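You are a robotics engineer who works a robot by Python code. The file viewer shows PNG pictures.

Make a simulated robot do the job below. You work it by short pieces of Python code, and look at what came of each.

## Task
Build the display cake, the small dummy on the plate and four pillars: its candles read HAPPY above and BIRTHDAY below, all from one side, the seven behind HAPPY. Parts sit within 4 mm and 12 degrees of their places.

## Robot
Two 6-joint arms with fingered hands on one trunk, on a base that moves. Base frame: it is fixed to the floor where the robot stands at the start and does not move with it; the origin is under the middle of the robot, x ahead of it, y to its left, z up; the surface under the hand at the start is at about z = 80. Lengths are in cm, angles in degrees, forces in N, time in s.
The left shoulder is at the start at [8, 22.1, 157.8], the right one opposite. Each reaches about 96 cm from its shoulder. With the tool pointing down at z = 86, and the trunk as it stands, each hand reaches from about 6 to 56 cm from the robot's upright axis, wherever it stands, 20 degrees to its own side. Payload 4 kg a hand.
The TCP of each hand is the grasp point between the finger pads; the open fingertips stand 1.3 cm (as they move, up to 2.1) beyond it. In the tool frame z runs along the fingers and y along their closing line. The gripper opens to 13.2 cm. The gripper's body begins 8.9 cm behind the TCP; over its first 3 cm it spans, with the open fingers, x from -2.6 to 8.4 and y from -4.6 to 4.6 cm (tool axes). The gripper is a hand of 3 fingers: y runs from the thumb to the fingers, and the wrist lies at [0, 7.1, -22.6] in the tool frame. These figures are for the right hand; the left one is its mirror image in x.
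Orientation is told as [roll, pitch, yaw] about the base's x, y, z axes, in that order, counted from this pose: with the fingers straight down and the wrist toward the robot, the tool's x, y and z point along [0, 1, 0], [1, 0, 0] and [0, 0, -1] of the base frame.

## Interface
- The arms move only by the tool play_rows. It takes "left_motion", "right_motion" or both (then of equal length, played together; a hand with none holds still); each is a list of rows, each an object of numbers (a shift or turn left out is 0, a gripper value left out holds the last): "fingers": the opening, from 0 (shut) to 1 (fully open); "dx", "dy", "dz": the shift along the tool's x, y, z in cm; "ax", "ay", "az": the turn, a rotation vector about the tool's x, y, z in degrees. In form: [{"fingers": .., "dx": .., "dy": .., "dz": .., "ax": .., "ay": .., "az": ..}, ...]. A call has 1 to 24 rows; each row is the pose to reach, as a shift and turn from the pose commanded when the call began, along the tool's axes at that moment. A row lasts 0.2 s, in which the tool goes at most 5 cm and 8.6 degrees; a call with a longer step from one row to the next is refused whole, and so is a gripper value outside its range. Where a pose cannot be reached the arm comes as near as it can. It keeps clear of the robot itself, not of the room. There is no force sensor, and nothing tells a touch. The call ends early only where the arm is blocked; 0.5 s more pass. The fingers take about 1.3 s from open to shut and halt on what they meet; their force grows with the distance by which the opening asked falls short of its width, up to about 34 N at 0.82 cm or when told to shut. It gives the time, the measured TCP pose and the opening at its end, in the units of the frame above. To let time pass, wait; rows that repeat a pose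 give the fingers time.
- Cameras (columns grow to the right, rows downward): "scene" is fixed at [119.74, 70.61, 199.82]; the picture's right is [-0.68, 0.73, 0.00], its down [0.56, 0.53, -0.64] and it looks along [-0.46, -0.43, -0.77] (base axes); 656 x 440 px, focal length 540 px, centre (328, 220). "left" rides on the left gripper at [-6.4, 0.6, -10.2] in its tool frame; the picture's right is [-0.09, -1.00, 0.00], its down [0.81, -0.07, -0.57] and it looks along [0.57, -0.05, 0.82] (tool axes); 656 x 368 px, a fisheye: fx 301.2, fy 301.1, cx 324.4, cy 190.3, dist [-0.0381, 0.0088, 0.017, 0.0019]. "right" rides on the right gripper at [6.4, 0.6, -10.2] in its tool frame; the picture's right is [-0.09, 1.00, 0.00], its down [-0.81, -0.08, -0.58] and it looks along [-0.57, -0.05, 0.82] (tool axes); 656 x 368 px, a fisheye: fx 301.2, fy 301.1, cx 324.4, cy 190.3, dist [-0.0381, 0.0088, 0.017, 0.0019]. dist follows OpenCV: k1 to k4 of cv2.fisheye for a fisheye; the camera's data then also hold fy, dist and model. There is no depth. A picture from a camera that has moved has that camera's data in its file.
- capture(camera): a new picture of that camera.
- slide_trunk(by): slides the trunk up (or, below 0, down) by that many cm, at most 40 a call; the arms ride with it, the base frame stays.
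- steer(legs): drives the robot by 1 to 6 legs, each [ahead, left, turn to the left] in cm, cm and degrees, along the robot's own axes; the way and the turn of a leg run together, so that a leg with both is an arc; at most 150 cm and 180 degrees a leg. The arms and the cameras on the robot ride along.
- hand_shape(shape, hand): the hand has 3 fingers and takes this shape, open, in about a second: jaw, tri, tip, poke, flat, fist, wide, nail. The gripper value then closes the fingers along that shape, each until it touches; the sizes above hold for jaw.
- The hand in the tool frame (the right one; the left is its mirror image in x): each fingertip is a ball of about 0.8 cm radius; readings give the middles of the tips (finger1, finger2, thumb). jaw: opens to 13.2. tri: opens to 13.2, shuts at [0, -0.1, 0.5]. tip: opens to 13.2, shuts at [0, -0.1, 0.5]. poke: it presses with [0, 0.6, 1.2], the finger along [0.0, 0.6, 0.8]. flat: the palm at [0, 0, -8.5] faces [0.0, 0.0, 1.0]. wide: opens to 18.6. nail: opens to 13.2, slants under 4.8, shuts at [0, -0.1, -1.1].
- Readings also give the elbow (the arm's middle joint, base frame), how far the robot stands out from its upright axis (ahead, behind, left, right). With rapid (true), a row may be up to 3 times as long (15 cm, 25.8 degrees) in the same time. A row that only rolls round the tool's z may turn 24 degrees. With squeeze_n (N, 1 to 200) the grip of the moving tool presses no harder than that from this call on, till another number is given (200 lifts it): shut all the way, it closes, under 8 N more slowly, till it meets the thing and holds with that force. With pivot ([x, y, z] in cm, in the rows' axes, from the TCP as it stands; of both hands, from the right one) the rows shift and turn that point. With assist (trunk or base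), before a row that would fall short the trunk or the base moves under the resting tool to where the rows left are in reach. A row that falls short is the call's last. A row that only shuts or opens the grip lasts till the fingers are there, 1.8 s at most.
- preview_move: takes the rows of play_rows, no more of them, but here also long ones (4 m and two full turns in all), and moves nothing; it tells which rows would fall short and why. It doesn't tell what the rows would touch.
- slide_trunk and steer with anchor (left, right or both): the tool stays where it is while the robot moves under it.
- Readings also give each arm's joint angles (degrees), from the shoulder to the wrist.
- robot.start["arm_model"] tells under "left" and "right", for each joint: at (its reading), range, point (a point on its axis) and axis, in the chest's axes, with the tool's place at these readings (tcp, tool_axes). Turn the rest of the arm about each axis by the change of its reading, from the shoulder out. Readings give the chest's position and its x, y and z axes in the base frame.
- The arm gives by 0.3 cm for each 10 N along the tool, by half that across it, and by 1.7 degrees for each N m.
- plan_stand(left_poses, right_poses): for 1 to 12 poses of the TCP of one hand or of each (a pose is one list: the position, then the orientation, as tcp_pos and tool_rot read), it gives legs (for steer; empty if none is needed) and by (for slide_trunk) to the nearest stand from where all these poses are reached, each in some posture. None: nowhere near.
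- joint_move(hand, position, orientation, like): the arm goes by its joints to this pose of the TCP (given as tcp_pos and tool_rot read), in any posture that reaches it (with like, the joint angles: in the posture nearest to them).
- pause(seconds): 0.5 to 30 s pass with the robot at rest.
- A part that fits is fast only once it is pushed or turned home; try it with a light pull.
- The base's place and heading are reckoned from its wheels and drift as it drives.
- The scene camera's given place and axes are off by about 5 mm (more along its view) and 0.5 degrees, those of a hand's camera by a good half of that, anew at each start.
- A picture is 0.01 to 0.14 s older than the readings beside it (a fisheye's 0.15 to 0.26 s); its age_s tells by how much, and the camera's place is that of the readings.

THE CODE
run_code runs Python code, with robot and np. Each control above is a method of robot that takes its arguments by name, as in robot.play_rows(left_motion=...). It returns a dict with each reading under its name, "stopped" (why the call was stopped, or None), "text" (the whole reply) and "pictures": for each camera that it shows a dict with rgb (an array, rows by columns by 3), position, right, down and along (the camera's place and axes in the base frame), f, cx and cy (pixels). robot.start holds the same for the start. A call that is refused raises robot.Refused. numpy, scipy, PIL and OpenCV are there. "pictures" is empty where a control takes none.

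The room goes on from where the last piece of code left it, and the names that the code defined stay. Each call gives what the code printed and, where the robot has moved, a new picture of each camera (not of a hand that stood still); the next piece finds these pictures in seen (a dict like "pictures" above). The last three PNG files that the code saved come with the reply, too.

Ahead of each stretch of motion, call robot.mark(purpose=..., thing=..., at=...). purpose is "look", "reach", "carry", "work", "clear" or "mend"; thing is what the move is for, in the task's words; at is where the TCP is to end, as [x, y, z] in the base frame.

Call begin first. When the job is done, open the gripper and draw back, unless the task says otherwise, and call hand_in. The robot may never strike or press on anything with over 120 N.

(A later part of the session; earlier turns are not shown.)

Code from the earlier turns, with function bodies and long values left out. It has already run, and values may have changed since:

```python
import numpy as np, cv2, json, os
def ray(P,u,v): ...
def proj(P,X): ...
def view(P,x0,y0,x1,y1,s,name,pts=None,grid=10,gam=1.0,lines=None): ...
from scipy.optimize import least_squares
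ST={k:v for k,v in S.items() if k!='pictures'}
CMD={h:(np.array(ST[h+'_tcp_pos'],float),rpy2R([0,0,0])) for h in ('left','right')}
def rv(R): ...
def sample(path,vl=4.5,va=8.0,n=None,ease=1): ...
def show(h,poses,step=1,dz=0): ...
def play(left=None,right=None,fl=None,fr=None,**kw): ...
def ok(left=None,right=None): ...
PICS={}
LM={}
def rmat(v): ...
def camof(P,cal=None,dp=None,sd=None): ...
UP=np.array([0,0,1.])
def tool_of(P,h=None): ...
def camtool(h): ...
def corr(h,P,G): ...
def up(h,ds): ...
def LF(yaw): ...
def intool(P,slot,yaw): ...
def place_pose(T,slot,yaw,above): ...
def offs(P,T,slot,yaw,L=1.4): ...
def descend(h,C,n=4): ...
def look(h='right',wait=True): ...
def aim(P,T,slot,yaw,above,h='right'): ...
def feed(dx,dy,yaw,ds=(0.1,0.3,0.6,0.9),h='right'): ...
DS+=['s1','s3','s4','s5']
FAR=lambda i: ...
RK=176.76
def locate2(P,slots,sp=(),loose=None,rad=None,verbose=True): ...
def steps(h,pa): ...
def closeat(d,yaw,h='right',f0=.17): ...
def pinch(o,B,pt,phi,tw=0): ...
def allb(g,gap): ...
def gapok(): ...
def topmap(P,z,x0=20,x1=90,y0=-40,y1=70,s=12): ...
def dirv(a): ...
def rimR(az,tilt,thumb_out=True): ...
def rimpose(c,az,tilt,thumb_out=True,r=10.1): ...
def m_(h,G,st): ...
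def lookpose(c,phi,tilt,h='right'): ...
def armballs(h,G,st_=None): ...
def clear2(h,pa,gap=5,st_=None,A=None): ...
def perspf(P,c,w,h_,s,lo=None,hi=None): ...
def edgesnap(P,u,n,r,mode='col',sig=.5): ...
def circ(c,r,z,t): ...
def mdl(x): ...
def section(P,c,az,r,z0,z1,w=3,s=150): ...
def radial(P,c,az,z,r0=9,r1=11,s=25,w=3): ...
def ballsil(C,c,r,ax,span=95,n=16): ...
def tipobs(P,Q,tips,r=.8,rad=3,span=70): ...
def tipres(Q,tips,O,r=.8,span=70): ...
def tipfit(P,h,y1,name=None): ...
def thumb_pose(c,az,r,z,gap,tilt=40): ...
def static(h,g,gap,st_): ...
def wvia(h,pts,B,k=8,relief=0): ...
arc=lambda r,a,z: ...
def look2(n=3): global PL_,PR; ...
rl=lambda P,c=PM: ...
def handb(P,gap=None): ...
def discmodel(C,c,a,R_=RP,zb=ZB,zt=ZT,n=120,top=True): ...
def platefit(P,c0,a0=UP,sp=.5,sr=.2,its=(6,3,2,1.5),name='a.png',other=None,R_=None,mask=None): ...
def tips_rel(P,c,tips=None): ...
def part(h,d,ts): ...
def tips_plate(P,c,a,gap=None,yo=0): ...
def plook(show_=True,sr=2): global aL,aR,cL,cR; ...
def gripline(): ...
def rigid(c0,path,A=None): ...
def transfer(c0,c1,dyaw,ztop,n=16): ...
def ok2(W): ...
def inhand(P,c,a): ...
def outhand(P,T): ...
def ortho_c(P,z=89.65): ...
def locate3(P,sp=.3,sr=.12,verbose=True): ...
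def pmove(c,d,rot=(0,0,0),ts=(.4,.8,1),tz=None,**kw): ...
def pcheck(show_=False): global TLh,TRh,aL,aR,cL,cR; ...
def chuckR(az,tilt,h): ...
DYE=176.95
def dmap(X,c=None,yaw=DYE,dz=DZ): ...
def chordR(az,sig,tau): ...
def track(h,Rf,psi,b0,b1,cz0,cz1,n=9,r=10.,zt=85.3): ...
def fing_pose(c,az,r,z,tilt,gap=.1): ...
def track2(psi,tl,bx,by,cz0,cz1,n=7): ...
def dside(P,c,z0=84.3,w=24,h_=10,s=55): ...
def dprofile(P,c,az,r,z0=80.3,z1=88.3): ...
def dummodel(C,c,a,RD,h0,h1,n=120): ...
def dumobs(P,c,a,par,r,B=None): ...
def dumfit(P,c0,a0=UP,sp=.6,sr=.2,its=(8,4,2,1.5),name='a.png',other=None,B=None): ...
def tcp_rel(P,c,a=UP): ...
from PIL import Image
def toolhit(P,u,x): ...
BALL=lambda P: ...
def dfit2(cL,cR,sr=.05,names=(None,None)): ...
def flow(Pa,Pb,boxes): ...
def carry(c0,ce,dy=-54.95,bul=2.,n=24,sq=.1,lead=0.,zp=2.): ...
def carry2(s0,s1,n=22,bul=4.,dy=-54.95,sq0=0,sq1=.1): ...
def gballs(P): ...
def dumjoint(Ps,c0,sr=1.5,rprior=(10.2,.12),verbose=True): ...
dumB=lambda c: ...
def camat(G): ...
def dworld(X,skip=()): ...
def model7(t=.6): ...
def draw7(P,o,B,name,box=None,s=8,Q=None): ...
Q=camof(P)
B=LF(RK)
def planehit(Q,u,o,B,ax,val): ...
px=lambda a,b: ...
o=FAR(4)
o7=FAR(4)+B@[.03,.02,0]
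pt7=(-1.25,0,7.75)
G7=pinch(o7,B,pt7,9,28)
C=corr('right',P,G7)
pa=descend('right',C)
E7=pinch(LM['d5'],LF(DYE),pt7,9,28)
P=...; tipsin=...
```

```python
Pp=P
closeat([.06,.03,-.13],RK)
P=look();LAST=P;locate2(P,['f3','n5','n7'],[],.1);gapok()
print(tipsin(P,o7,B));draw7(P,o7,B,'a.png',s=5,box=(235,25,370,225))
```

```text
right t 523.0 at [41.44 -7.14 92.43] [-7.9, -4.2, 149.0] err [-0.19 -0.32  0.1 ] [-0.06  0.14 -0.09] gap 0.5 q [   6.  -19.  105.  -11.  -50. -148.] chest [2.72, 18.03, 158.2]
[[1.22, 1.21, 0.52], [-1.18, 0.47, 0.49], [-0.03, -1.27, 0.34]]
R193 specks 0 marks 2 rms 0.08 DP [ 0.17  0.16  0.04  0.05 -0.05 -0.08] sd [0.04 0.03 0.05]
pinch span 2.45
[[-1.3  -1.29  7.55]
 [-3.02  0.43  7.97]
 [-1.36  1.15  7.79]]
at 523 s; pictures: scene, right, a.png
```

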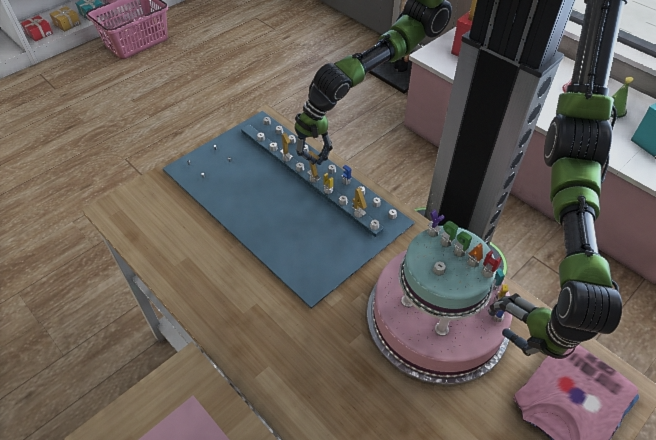

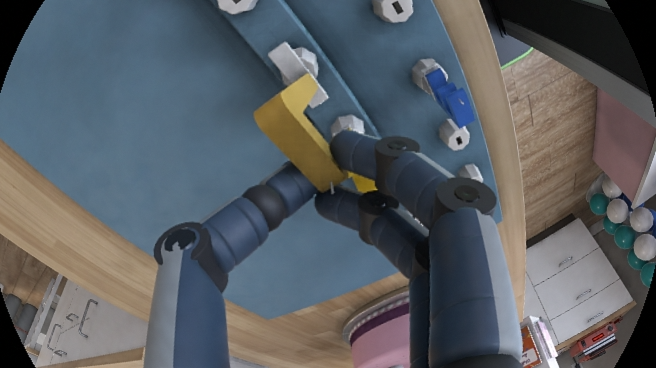

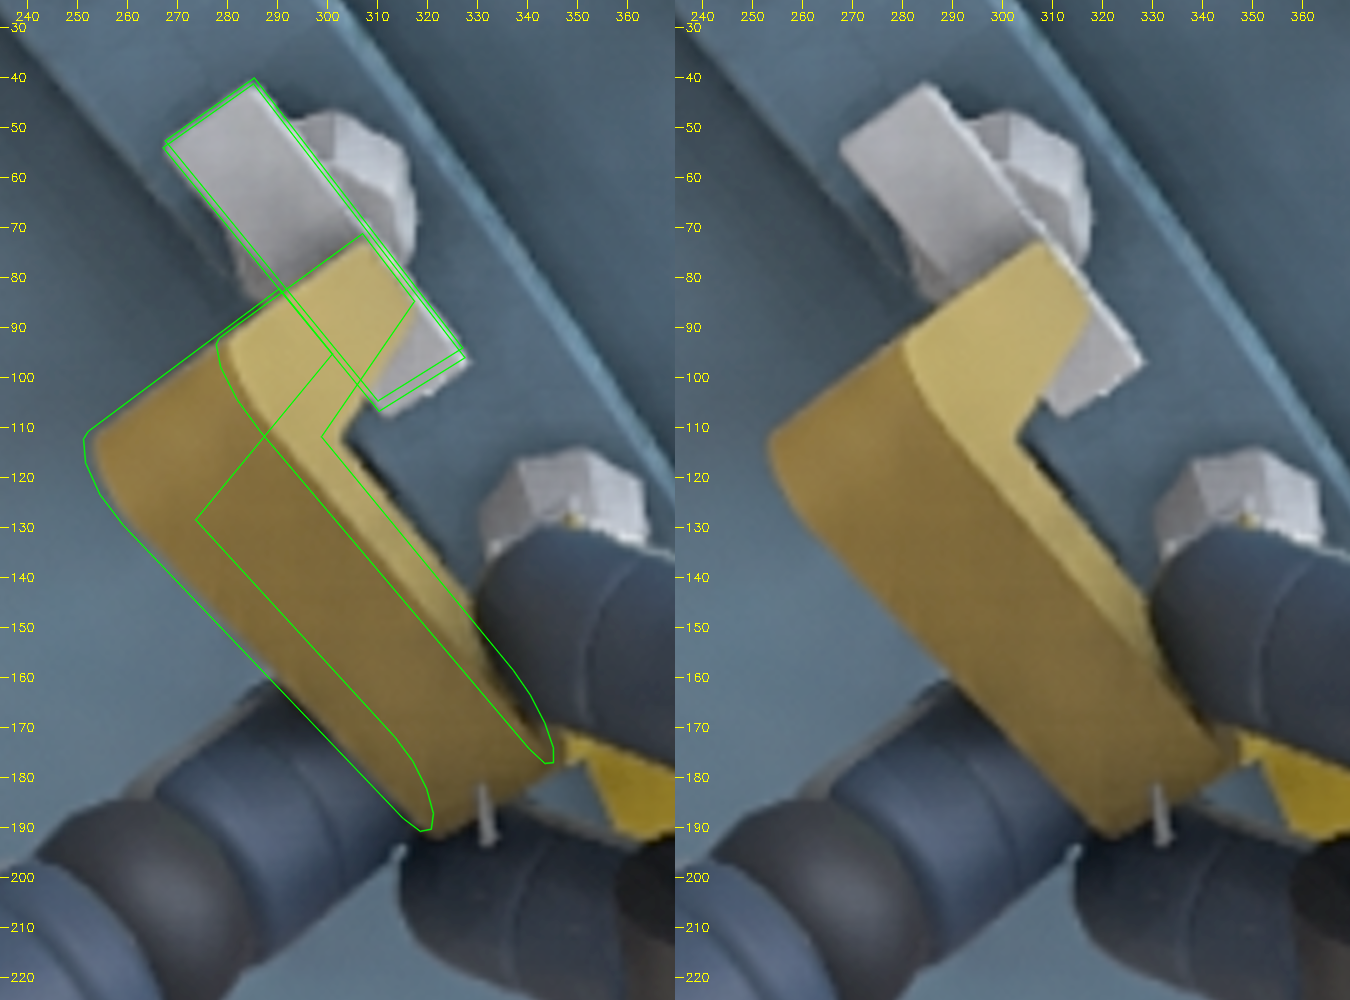

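```python
E7L=[((-.6,.6,8.35),(1.6,.6,8.35),6),((-.2,-.6,8.35),(1.6,-.6,8.35),5),((-.3,-.6,7.29),(.75,-.6,7.29),4),((-.95,-.6,1.1),(.8,-.6,6.8),6),((.2,-.6,1.25),(2.0,-.6,7.1),6),
 ((2.2,-.4,7.85),(2.2,.45,7.85),4),((.9,.645,.33),(2.05,.645,.33),4),((2.2,-.45,.33),(2.2,.45,.33),4),((-2.05,-.645,0),(-1.3,-.645,0),3),((1.3,-.645,0),(2.05,-.645,0),3),((-2.2,-.45,.33),(-2.2,.45,.33),4)]
M7=np.array([np.array(a)+(np.array(b)-np.array(a))*t for a,b,n in E7L for t in np.linspace(0,1,n)]);TG7=np.array([(np.array(b)-np.array(a))/np.linalg.norm(np.array(b)-np.array(a)) for a,b,n in E7L for t in range(n)]);GR7=np.array([i for i,(a,b,n) in enumerate(E7L) for t in range(n)])
BIAS7=np.zeros(len(E7L))
def snap7(P,Q,o,B,r):
    u=proj(Q,o+M7@B.T);t_=proj(Q,o+(M7+.01*TG7)@B.T)-u;t_/=np.linalg.norm(t_,axis=1)[:,None];n=np.c_[t_[:,1],-t_[:,0]]
    E_,g,good=edgesnap(P,u+n*BIAS7[GR7][:,None],n,r,'col');return E_,n,good&(g>3),u
E_,n,good,u=snap7(Pp,camof(Pp),o7,B,2);e=((E_-u)*n).sum(1)
print([(np.median(e[GR7==i]).round(2),e[GR7==i].std().round(2)) for i in range(len(E7L))])
BIAS7=np.array([np.median(e[GR7==i]) for i in range(len(E7L))])
def fit7(P,T0,its=(4,2.5,1.5),name='a.png',sp=.15,sr=4):
    Q=camtool('right');pv=np.array(pt7,float);x=np.zeros(6)
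    def T(x): B=T0[1]@rmat(np.radians(x[3:]));return T0[0]+T0[1]@(pv+x[:3])-B@pv,B
    for r in its:
        E_,n,good,u=snap7(P,Q,*T(x),r)
        def res(x): o,B=T(x);return ((E_-proj(Q,o+M7@B.T))*n).sum(1)-BIAS7[GR7]
        S_=least_squares(lambda x:np.r_[res(x)[good]/.3,x[:3]/sp,x[3:]/sr],x,loss='soft_l1');x=S_.x
    cov=np.linalg.inv(S_.jac.T@S_.jac);tip=lambda x:(lambda o,B:T0[1].T@(o+B@[0,0,-1.4]))(*T(x));J=np.array([(tip(x+1e-4*np.eye(6)[i])-tip(x))/1e-4 for i in range(6)]).T
    e=res(x);print('fit7',x,'tip moved',tip(x)-tip(x*0),'sd',np.sqrt(np.diag(J@cov@J.T)),'used',good.sum(),'/',len(good),'res',[float(np.median(e[GR7==i]).round(1)) for i in range(len(E7L))])
    if name: draw7(P,*T(x),name,box=(235,25,370,225),s=5,Q=Q)
    return T(x)
T7=fit7(P,intool(P,o7,RK),name=None);offs(P,T7,o7,RK)
robot.mark(purpose='carry',thing='seven candle',at=[float(x) for x in E7[0]])
play(right=up('right',[.15,.5,1.0,1.7,2.5,3.0]))
P=look();LAST=P;gapok();print(ST['right_fingertips']);T7=fit7(P,T7)
```

```text
[(np.float64(0.25), np.float64(0.1)), (np.float64(0.12), np.float64(0.09)), (np.float64(-0.37), np.float64(0.05)), (np.float64(1.0), np.float64(0.05)), (np.float64(0.25), np.float64(0.27)), (np.float64(-0.75), np.float64(0.11)), (np.float64(-0.25), np.float64(0.05)), (np.float64(-0.75), np.float64(0.29)), (np.float64(-0.25), np.float64(0.12)), (np.float64(-0.13), np.float64(0.1)), (np.float64(1.19), np.float64(0.1))]
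fit7 [ 0.02 -0.13  0.17  0.84  0.03  0.1 ] tip moved [0.02 0.01 0.17] sd [0.01 0.01 0.03] used 49 / 49 res [-0.1, 0.1, 0.0, 0.1, 0.0, -0.1, 0.0, -0.1, -0.0, -0.0, -0.1]
base [ 0.02 -0.01  0.17] tip [ 0.02  0.01 -1.23] turn [0.84 0.03 0.1 ]
right t 525.0 at [41.44 -7.02 95.31] [-7.9, -4.2, 149.0] err [-0.19 -0.2  -0.02] [-0.06  0.14 -0.09] gap 0.41 q [   6.  -20.  110.  -10.  -55. -149.] chest [2.71, 18.03, 158.2]
pinch span 2.45
[[1.2, 1.12, 0.57], [-1.16, 0.43, 0.43], [-0.03, -0.99, 0.34]]
fit7 [-0.01  0.01 -0.12  0.24 -0.32 -0.08] tip moved [ 0.04  0.05 -0.11] sd [0.02 0.02 0.04] used 38 / 49 res [0.0, -0.4, 0.4, -0.4, -0.0, 0.3, -0.4, -0.0, -0.1, -0.5, 0.4]
at 526 s; pictures: scene, right, a.png
```

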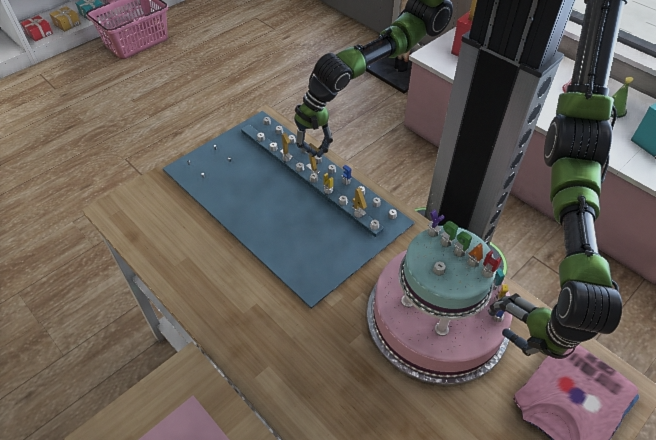

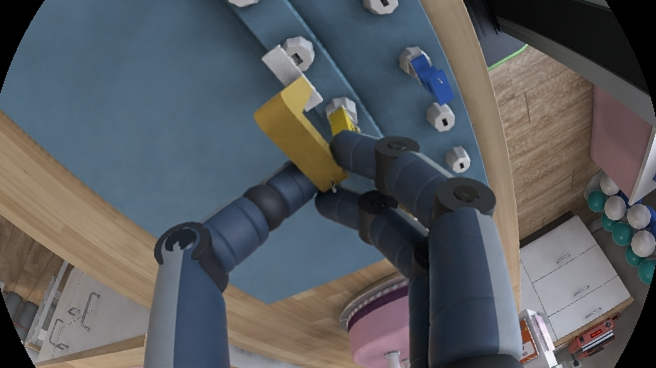

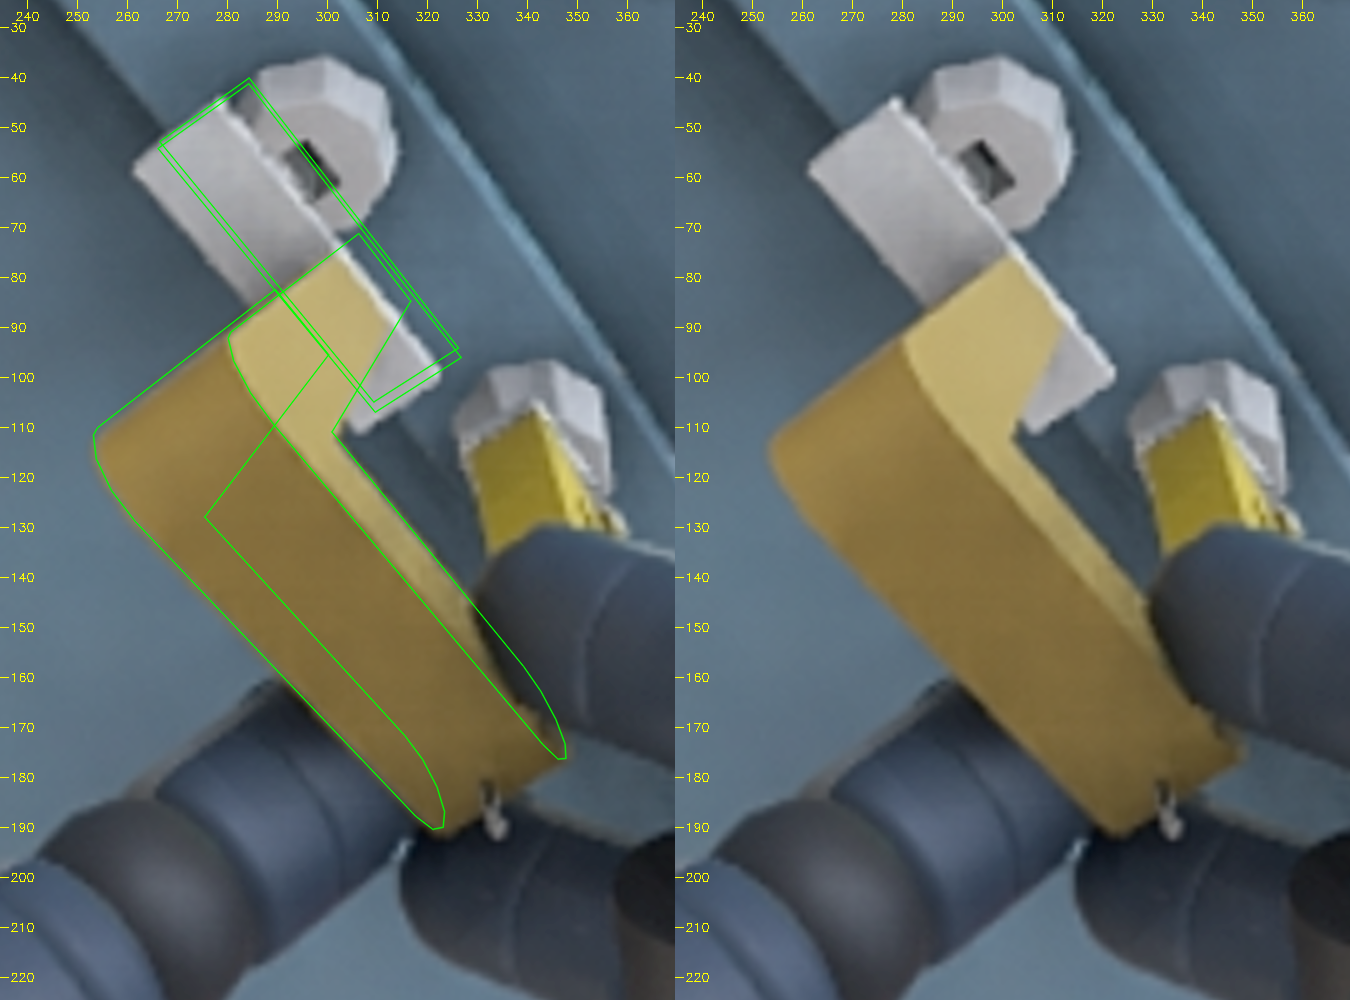

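```python
def rot7(T,r):
    pv=np.array(pt7,float);B_=T[1]@rmat(np.radians(np.array(r,float)));return T[0]+T[1]@pv-B_@pv,B_
T7=fit7(P,rot7(T7,[3,0,0]),name=None)
Pp=P;robot.pause(seconds=1.);P=look();LAST=P;T7=fit7(P,T7)
print([ (T7[1].T@(t-T7[0])).round(2) for t in np.array(ST['right_fingertips'])])
E7=place_pose(T7,LM['d5'],DYE,0);H=place_pose(T7,LM['d5'],DYE,5.5);show('right',[E7,H])
tipz=lambda g:g[0]+g[1]@(T7[0]+T7[1]@[0,0,-1.45])
A=CMD['right']
pa=sample(wvia('right',[A[0]+UP*8,[46,8,116],[56.5,30,124]],H,k=8),vl=3.6,va=6)
print(len(pa),steps('right',pa));clear2('right',pa,1)
def held7(g):
    X=np.array([[x,0,z,.7] for x,z in ((0,-.9),(-1.7,.2),(1.7,.2),(0,.3),(.3,3),(1,6),(1.7,7.8))]);X[:,:3]=g[0]+(T7[0]+X[:,:3]@T7[1].T)@g[1].T;return X
NUMS=(2,7);D_=[dworld(held7(g)) for g in pa];print({k:(round(float(min(d[k] for d in D_)),1),int(np.argmin([d[k] for d in D_]))) for k in D_[0]})
for g in pa[::2]: print(tipz(g).round(1),end=' ')
print();ok(right=pa)
LB=np.r_[armballs('left',CMD['left']),allb((CMD['left'][0],CMD['left'][1]*[-1,1,1]),3.6)]
print('arms gap',min((np.linalg.norm(LB[:,None,:3]-RB_[None,:,:3],axis=2)-LB[:,None,3]-RB_[None,:,3]).min() for RB_ in [np.r_[armballs('right',g),allb(g,1.2)] for g in pa+[E7]]))
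```

```text
fit7 [ 0.01 -0.02  0.09 -0.12 -0.02  0.47] tip moved [ 0.01 -0.03  0.09] sd [0.01 0.01 0.03] used 49 / 49 res [-0.1, 0.1, 0.1, 0.1, 0.1, -0.0, -0.0, -0.2, -0.0, 0.1, 0.0]
fit7 [ 0.   -0.    0.    0.01  0.03  0.02] tip moved [-0. -0.  0.] sd [0.01 0.01 0.03] used 49 / 49 res [-0.1, 0.1, 0.1, 0.1, 0.1, -0.0, -0.1, -0.1, 0.0, 0.1, 0.1]
[array([-1.29, -1.18,  7.54]), array([-3.02,  0.59,  7.79]), array([-1.36,  1.28,  7.56])]
0 [ 59.11  46.42 116.8 ] [ -6.  -8. 149.] (array([-49.,  55.,  41., -31., -85., -98.]), np.float64(29.6))
1 [ 59.11  46.42 122.3 ] [ -6.  -8. 149.] (array([ -49.,   56.,   48.,  -31.,  -92., -102.]), np.float64(22.6))
22 (np.float64(3.528047725636234), np.float64(5.877926241709537))
right {'cakeL': (25.3, 12), 'dumL': (8.4, 19), 'num': (1.7, 0), 'dummy': (13.8, 21), 'plate': (20.4, 21), 'cake': (30.3, 11), 'table': (14.0, 0), 'rack': (6.0, 0)}
{'cakeL': (19.6, 12), 'dumL': (5.4, 21), 'num': (7.8, 0), 'dummy': (5.5, 20), 'plate': (12.1, 20), 'cake': (23.0, 20), 'peg': (99.0, 0)}
[41.8 -8.6 87.6] [42.2 -7.6 94.5] [44.8 -2.3 99.1] [ 47.2   3.5 103.7] [ 49.9   9.7 107.5] [ 53.   16.4 109.8] [ 55.9  22.9 112. ] [ 58.5  29.2 114.2] [ 59.5  35.8 114.1] [ 59.5  42.  113.2] [ 58.8  44.6 112.8] 
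right 22 rows (11.4, 7) every row is in reach
arms gap 10.110343527821886
at 527 s; pictures: scene, a.png
```

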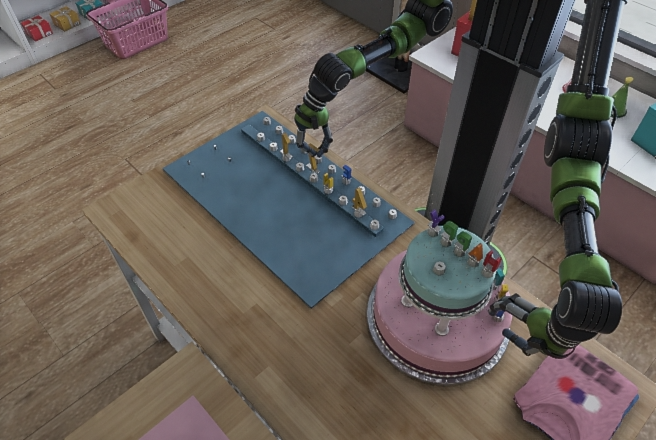

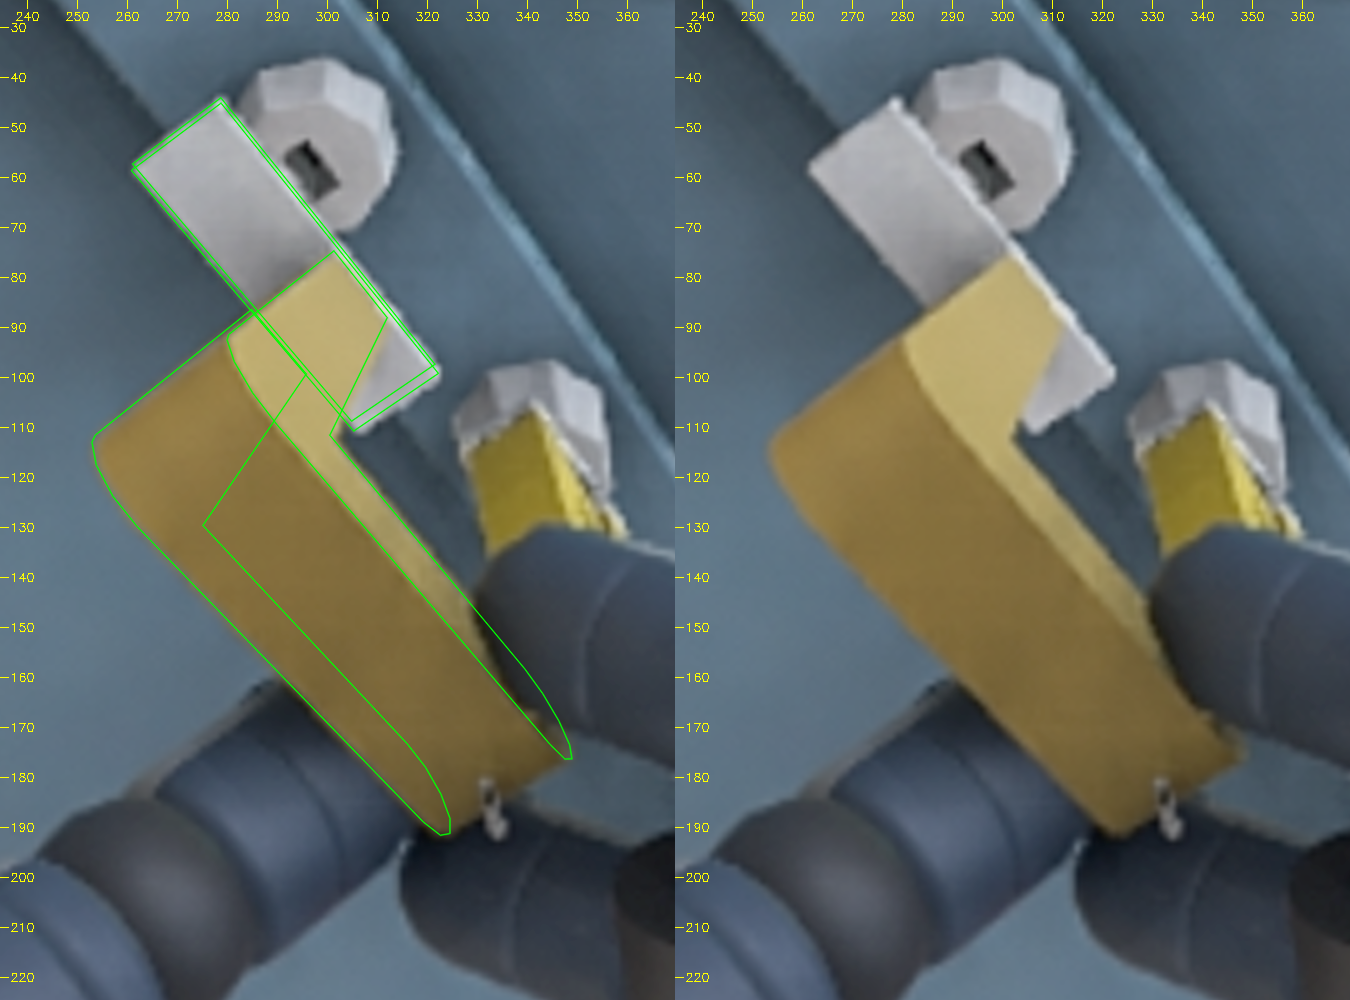

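```python
H=place_pose(T7,LM['d5'],DYE,4.0)
pa=sample(wvia('right',[A[0]+UP*8,[46,8,116],[56.5,31,123.5]],H,k=8),vl=3.6,va=6)
D_=[dworld(held7(g)) for g in pa];print({k:round(float(min(d[k] for d in D_)),1) for k in D_[0]})
if ok(right=pa) and len(pa)<=24:
    robot.mark(purpose='carry',thing='seven candle',at=[float(x) for x in E7[0]])
    play(right=pa)
    look2();P=PR;LAST=P;gapok();T7=fit7(P,T7,its=(5,3,1.5))
    Q=camof(P);names=['d5']+list(DS);u=proj(Q,np.array([LM[k] for k in names]))
    view(P,180,0,480,220,4,'b.png',pts=u,gam=.8)
    view(PL_,0,90,220,250,5,'c.png',pts=proj(camof(PL_),np.array([LM['d5']])),gam=.8)
```

```text
{'cakeL': 19.0, 'dumL': 5.4, 'num': 7.8, 'dummy': 4.1, 'plate': 10.7, 'cake': 21.5, 'peg': 99.0}
right 22 rows (11.3, 7) every row is in reach
right t 532.0 at [ 58.87  46.25 120.69] [-6.0, -7.9, 148.6] err [-0.24 -0.17 -0.11] [-0.23  0.19  0.13] gap 0.47 q [ -50.   54.   51.  -31.  -92. -102.] chest [2.77, 18.44, 158.33]
pinch span 2.46
fit7 [ 0.02  0.08 -0.03 -1.66  0.04  0.75] tip moved [ 0.01 -0.17 -0.02] sd [0.01 0.01 0.03] used 49 / 49 res [-0.0, -0.0, 0.1, 0.1, -0.0, 0.0, 0.0, -0.1, 0.0, 0.1, -0.0]
at 532 s; pictures: scene, right, a.png, b.png, c.png
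```

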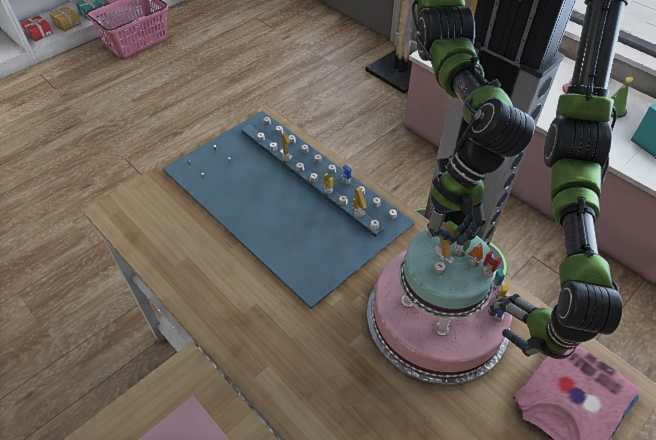

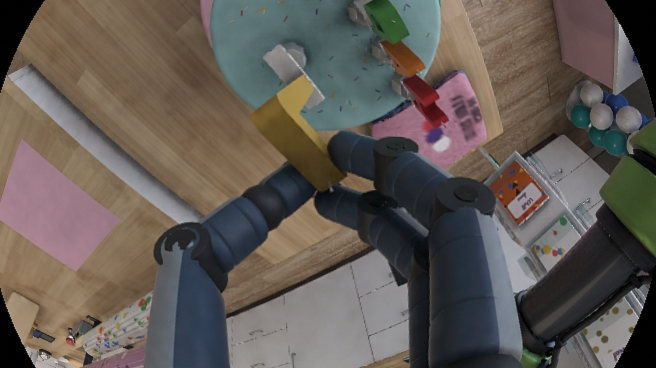

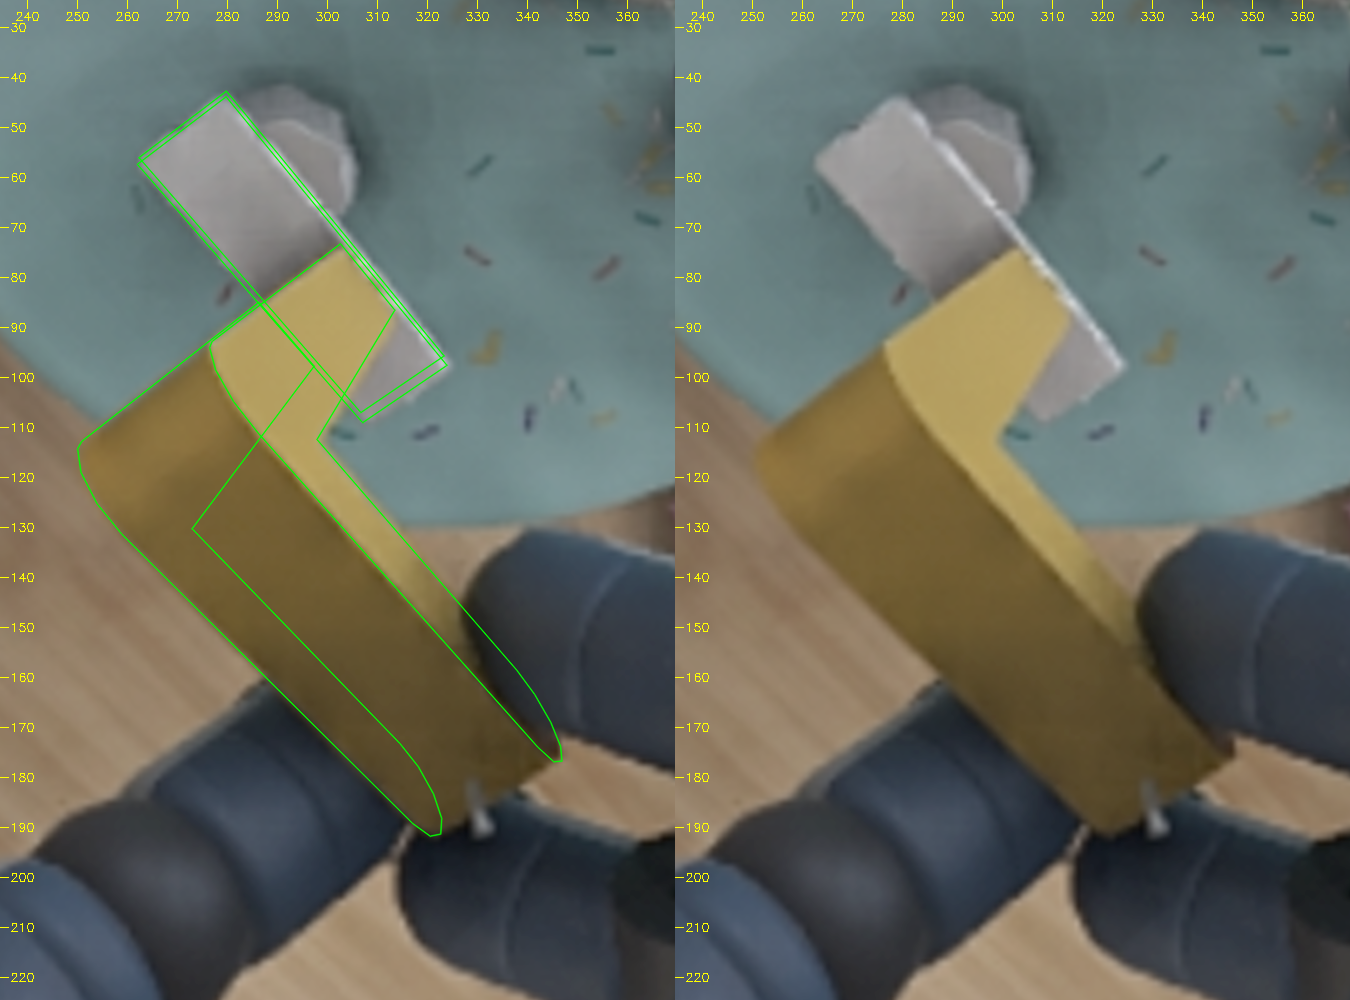

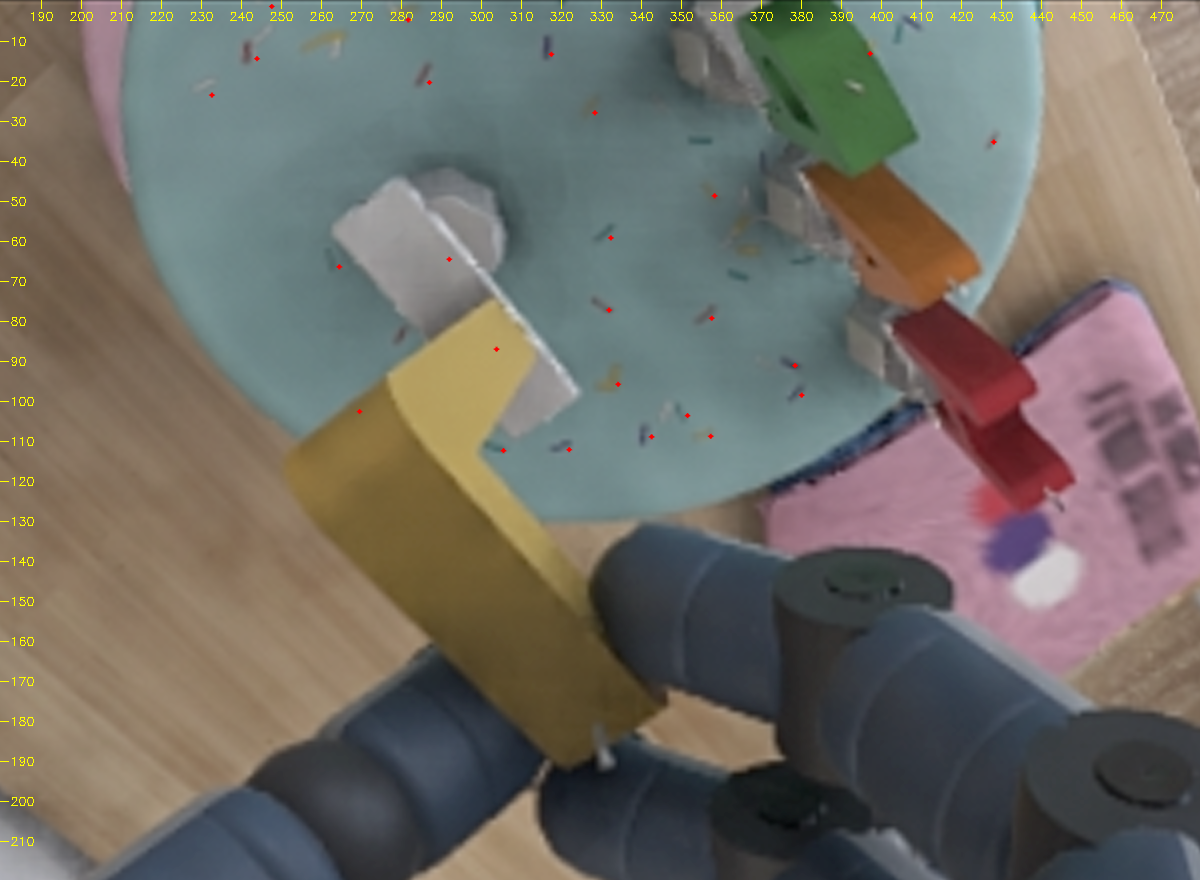

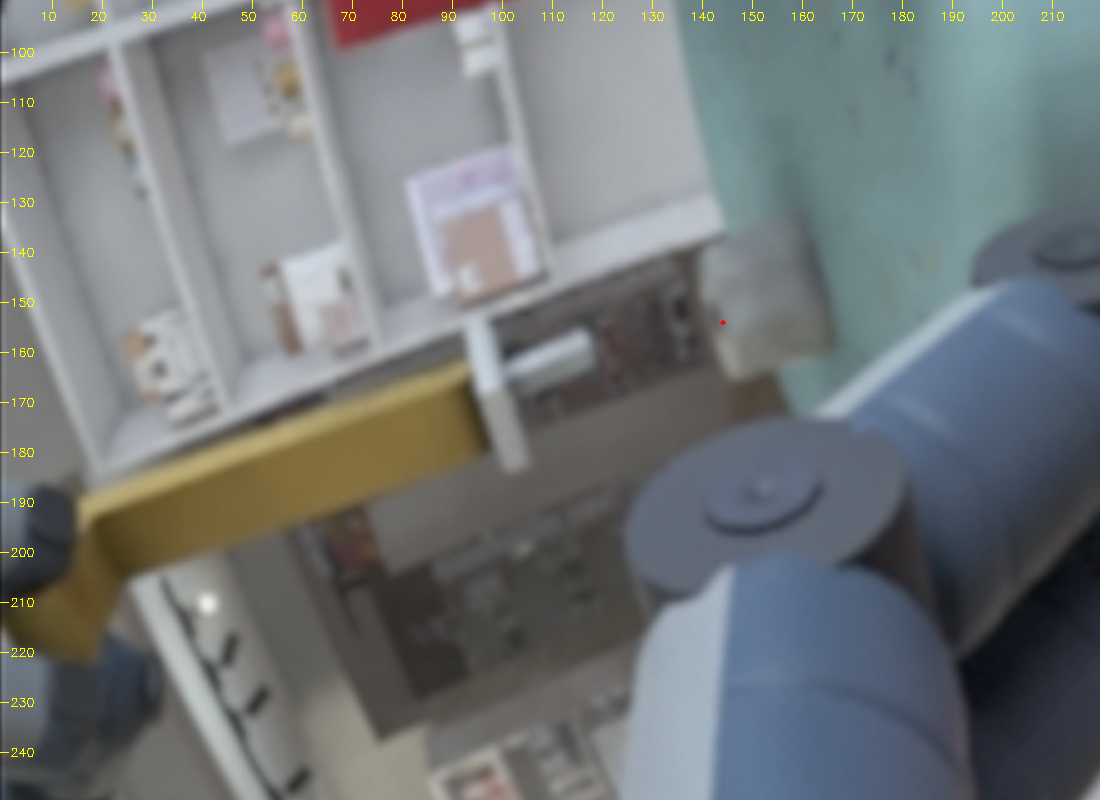

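```python
locate2(P,[],DS,.3);o,M=offs(P,T7,LM['d5'],DYE)
locate3(PL_)
def sideview(P,T,name='b.png',PLx=None):
    PLx=PLx or PL_;Q=camof(PLx);p,R=tool_of(P);o=p+R@T[0];B_=R@T[1];Bd=LF(DYE)
    tab=[[(x*.36,y*.18,z) for x,y in ((1,1),(1,-1),(-1,-1),(-1,1),(1,1))] for z in (0,-1.45)]
    L=[proj(Q,o+np.array(l)@B_.T) for l in tab]+[proj(Q,o+l@B_.T) for l in model7()[2:]]
    t=np.linspace(0,2*np.pi,25);L+=[proj(Q,LM['d5']+np.c_[r*np.cos(t),r*np.sin(t),0*t+z]) for r,z in ((1.0,0),(1.25,-1.67))]+[proj(Q,LM['d5']+np.array([(x*.41,y*.225,0) for x,y in ((1,1),(1,-1),(-1,-1),(-1,1),(1,1))])@Bd.T)]
    box=(85,120,175,195);Image.fromarray(np.vstack([view(PLx,*box,8,None,gam=.8,lines=L),view(PLx,*box,8,None,gam=.8)])).save(name)
sideview(P,T7)
```

```text
R197 specks 12 marks 12 rms 0.22 DP [-0.04  0.14 -0.18  0.16 -0.15  0.43] sd [0.1  0.1  0.07]
base [ 0.1  -0.18  3.6 ] tip [ 0.1  -0.22  2.2 ] turn [-1.61  0.13  1.46]
  res L196 m85 [ 0.91 -0.9 ]
L196 marks 48 rms 0.21 DP [ 0.14 -0.   -0.15  0.1  -0.03 -0.11] sd [0.04 0.03 0.04]
at 532 s; pictures: b.png
```

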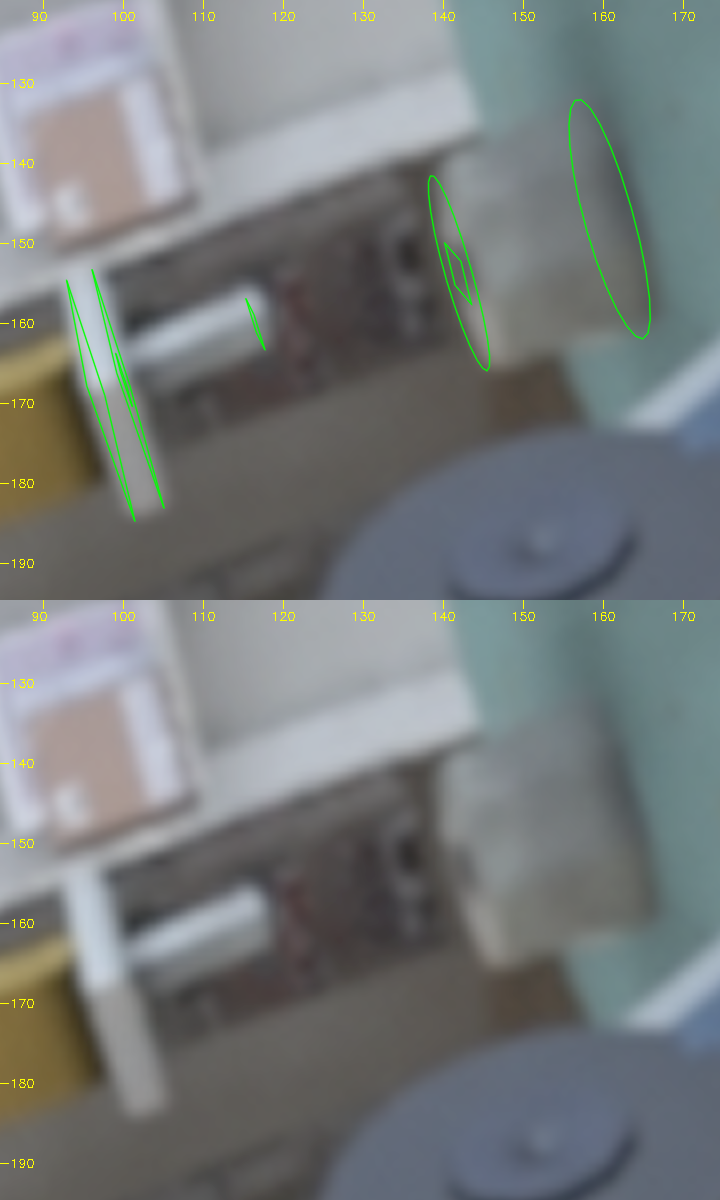

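```python
aim(P,T7,LM['d5'],DYE,2.1)
look2();P=PR;LAST=P;gapok();T7=fit7(P,T7,its=(3,1.5));locate2(P,[],DS,.2);o,M=offs(P,T7,LM['d5'],DYE)
locate3(PL_);sideview(P,T7)
```

```text
move [ 0.    0.11 -1.49] [-0.22 -1.6  -1.46]
right t 534.3 at [ 58.94  46.33 119.42] [-7.0, -6.4, 147.1] err [-0.17 -0.19  0.11] [ 0.03 -0.01 -0.03] gap 0.47 q [-50.  53.  50. -32. -91. -99.] chest [2.76, 18.44, 158.33]
pinch span 2.46
fit7 [-0.    0.   -0.    0.02 -0.01 -0.01] tip moved [ 0.  0. -0.] sd [0.01 0.01 0.03] used 49 / 49 res [-0.1, 0.1, 0.1, 0.1, 0.1, 0.0, 0.1, -0.1, -0.1, -0.1, 0.0]
R199 specks 13 marks 13 rms 0.22 DP [ 0.07  0.24 -0.07  0.1  -0.08  0.43] sd [0.07 0.07 0.05]
base [-0.05 -0.04  2.43] tip [-0.05 -0.04  1.03] turn [-0.01  0.02 -0.28]
L198 marks 47 rms 0.18 DP [ 0.15  0.02 -0.17  0.08  0.   -0.13] sd [0.04 0.03 0.05]
at 535 s; pictures: scene, right, a.png, b.png
```

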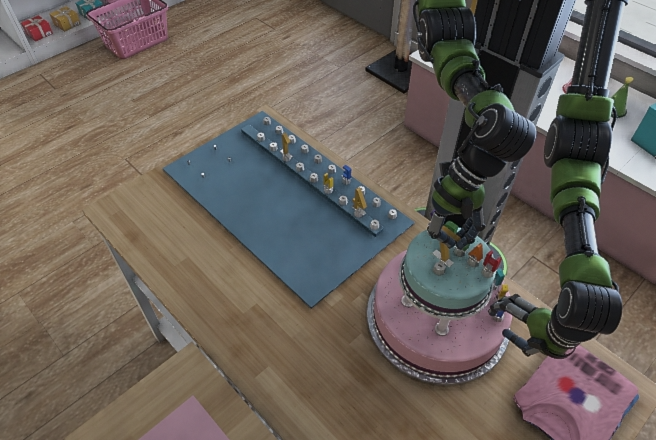

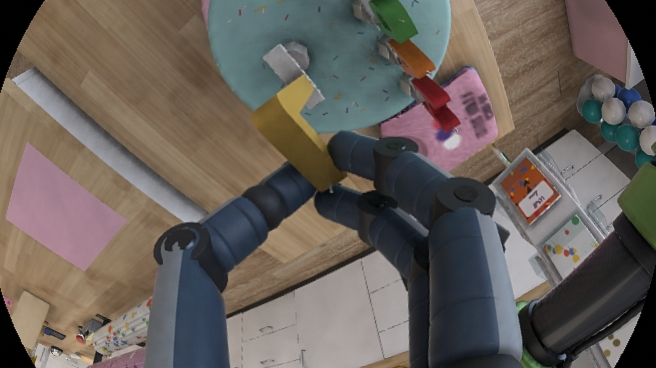

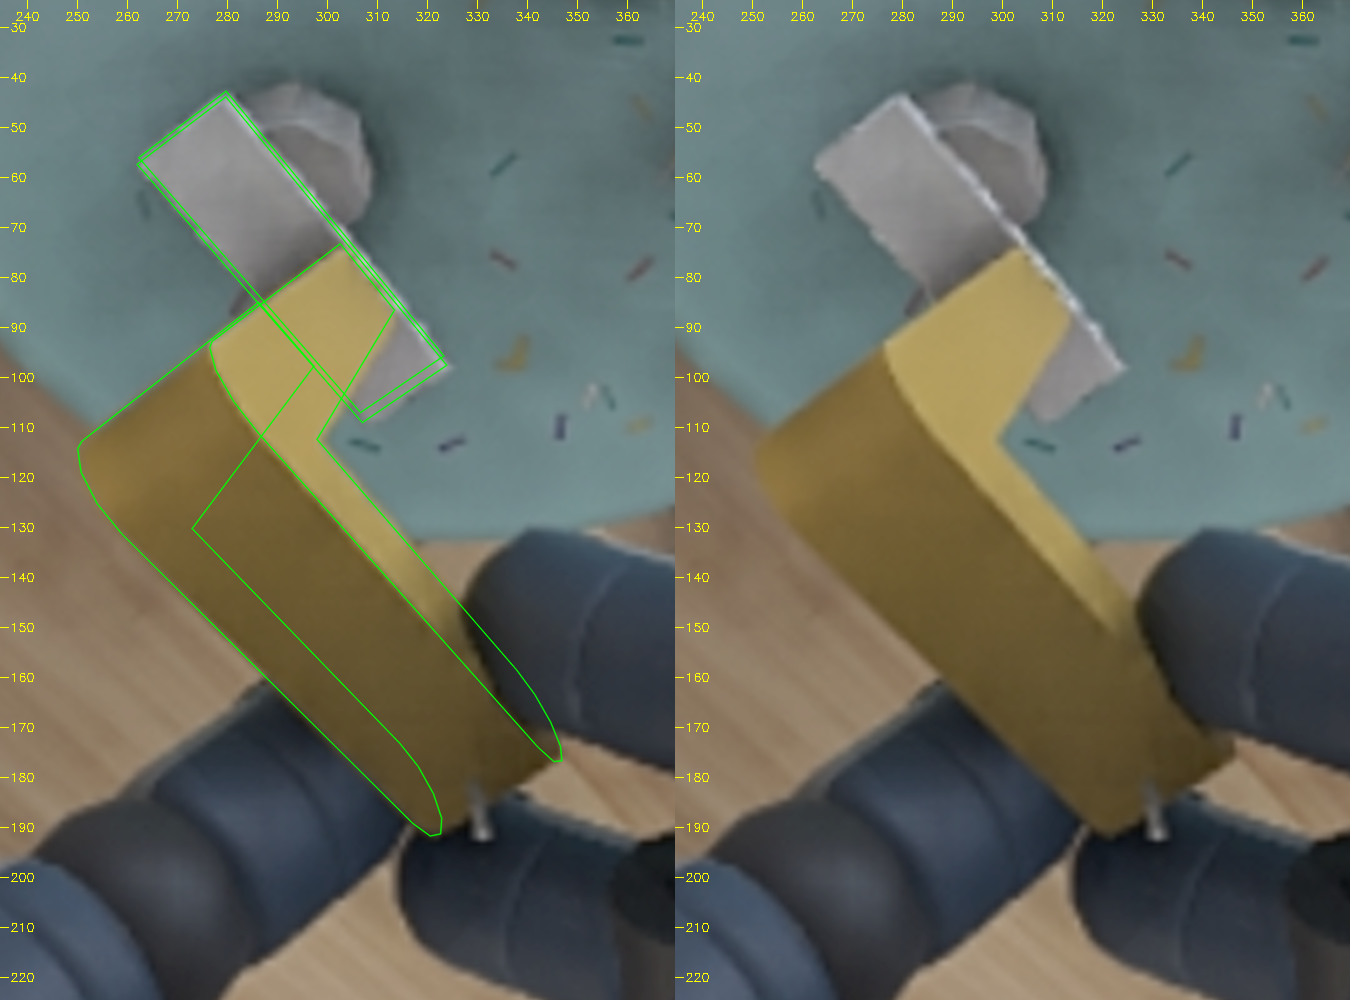

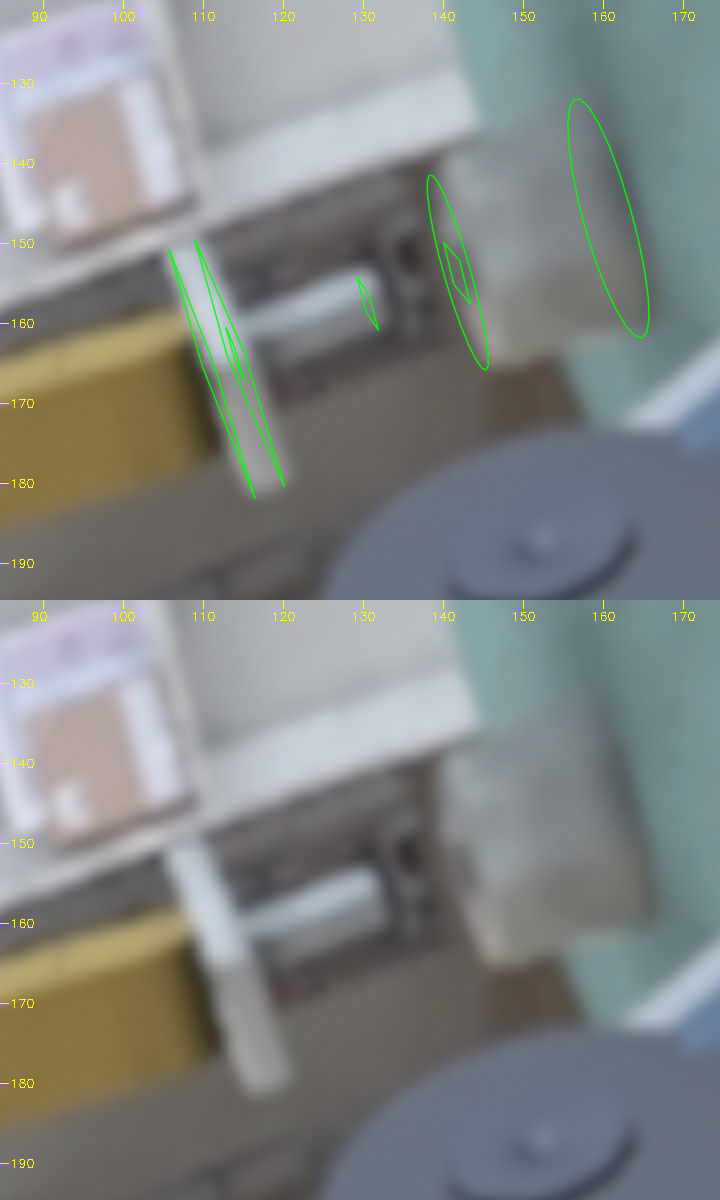

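```python
feed(.035,.03,DYE,(.1,.4,.75,1.05,1.3,1.5))
look2();P=PR;LAST=P;gapok();T7=fit7(P,T7,its=(4,2.5,1.5));locate2(P,[],DS,.2);o,M=offs(P,T7,LM['d5'],DYE)
locate3(PL_);sideview(P,T7);print([ (T7[1].T@(t-T7[0])).round(2) for t in np.array(ST['right_fingertips'])])
```

```text
right t 536.3 at [ 58.99  46.39 118.04] [-7.0, -6.4, 147.1] err [-0.15 -0.1   0.23] [ 0.03 -0.01 -0.03] gap 0.34 q [-50.  53.  48. -32. -89. -98.] chest [2.77, 18.44, 158.33]
pinch span 2.46
fit7 [ 0.01 -0.   -0.   -0.51 -0.54  0.22] tip moved [ 0.1  -0.08  0.01] sd [0.01 0.01 0.03] used 49 / 49 res [-0.0, 0.1, 0.0, 0.2, -0.0, -0.0, 0.0, -0.1, 0.0, -0.2, -0.2]
R201 specks 13 marks 13 rms 0.14 DP [ 0.06  0.18 -0.1   0.03 -0.09  0.62] sd [0.06 0.06 0.04]
base [ 0.02 -0.01  0.94] tip [ 0.03 -0.02 -0.46] turn [-0.52 -0.61  0.08]
L200 marks 47 rms 0.18 DP [ 0.16  0.04 -0.16  0.06  0.01 -0.14] sd [0.04 0.03 0.04]
[array([-1.35, -1.25,  7.52]), array([-3.03,  0.59,  7.86]), array([-1.37,  1.21,  7.64])]
at 537 s; pictures: scene, right, a.png, b.png
```

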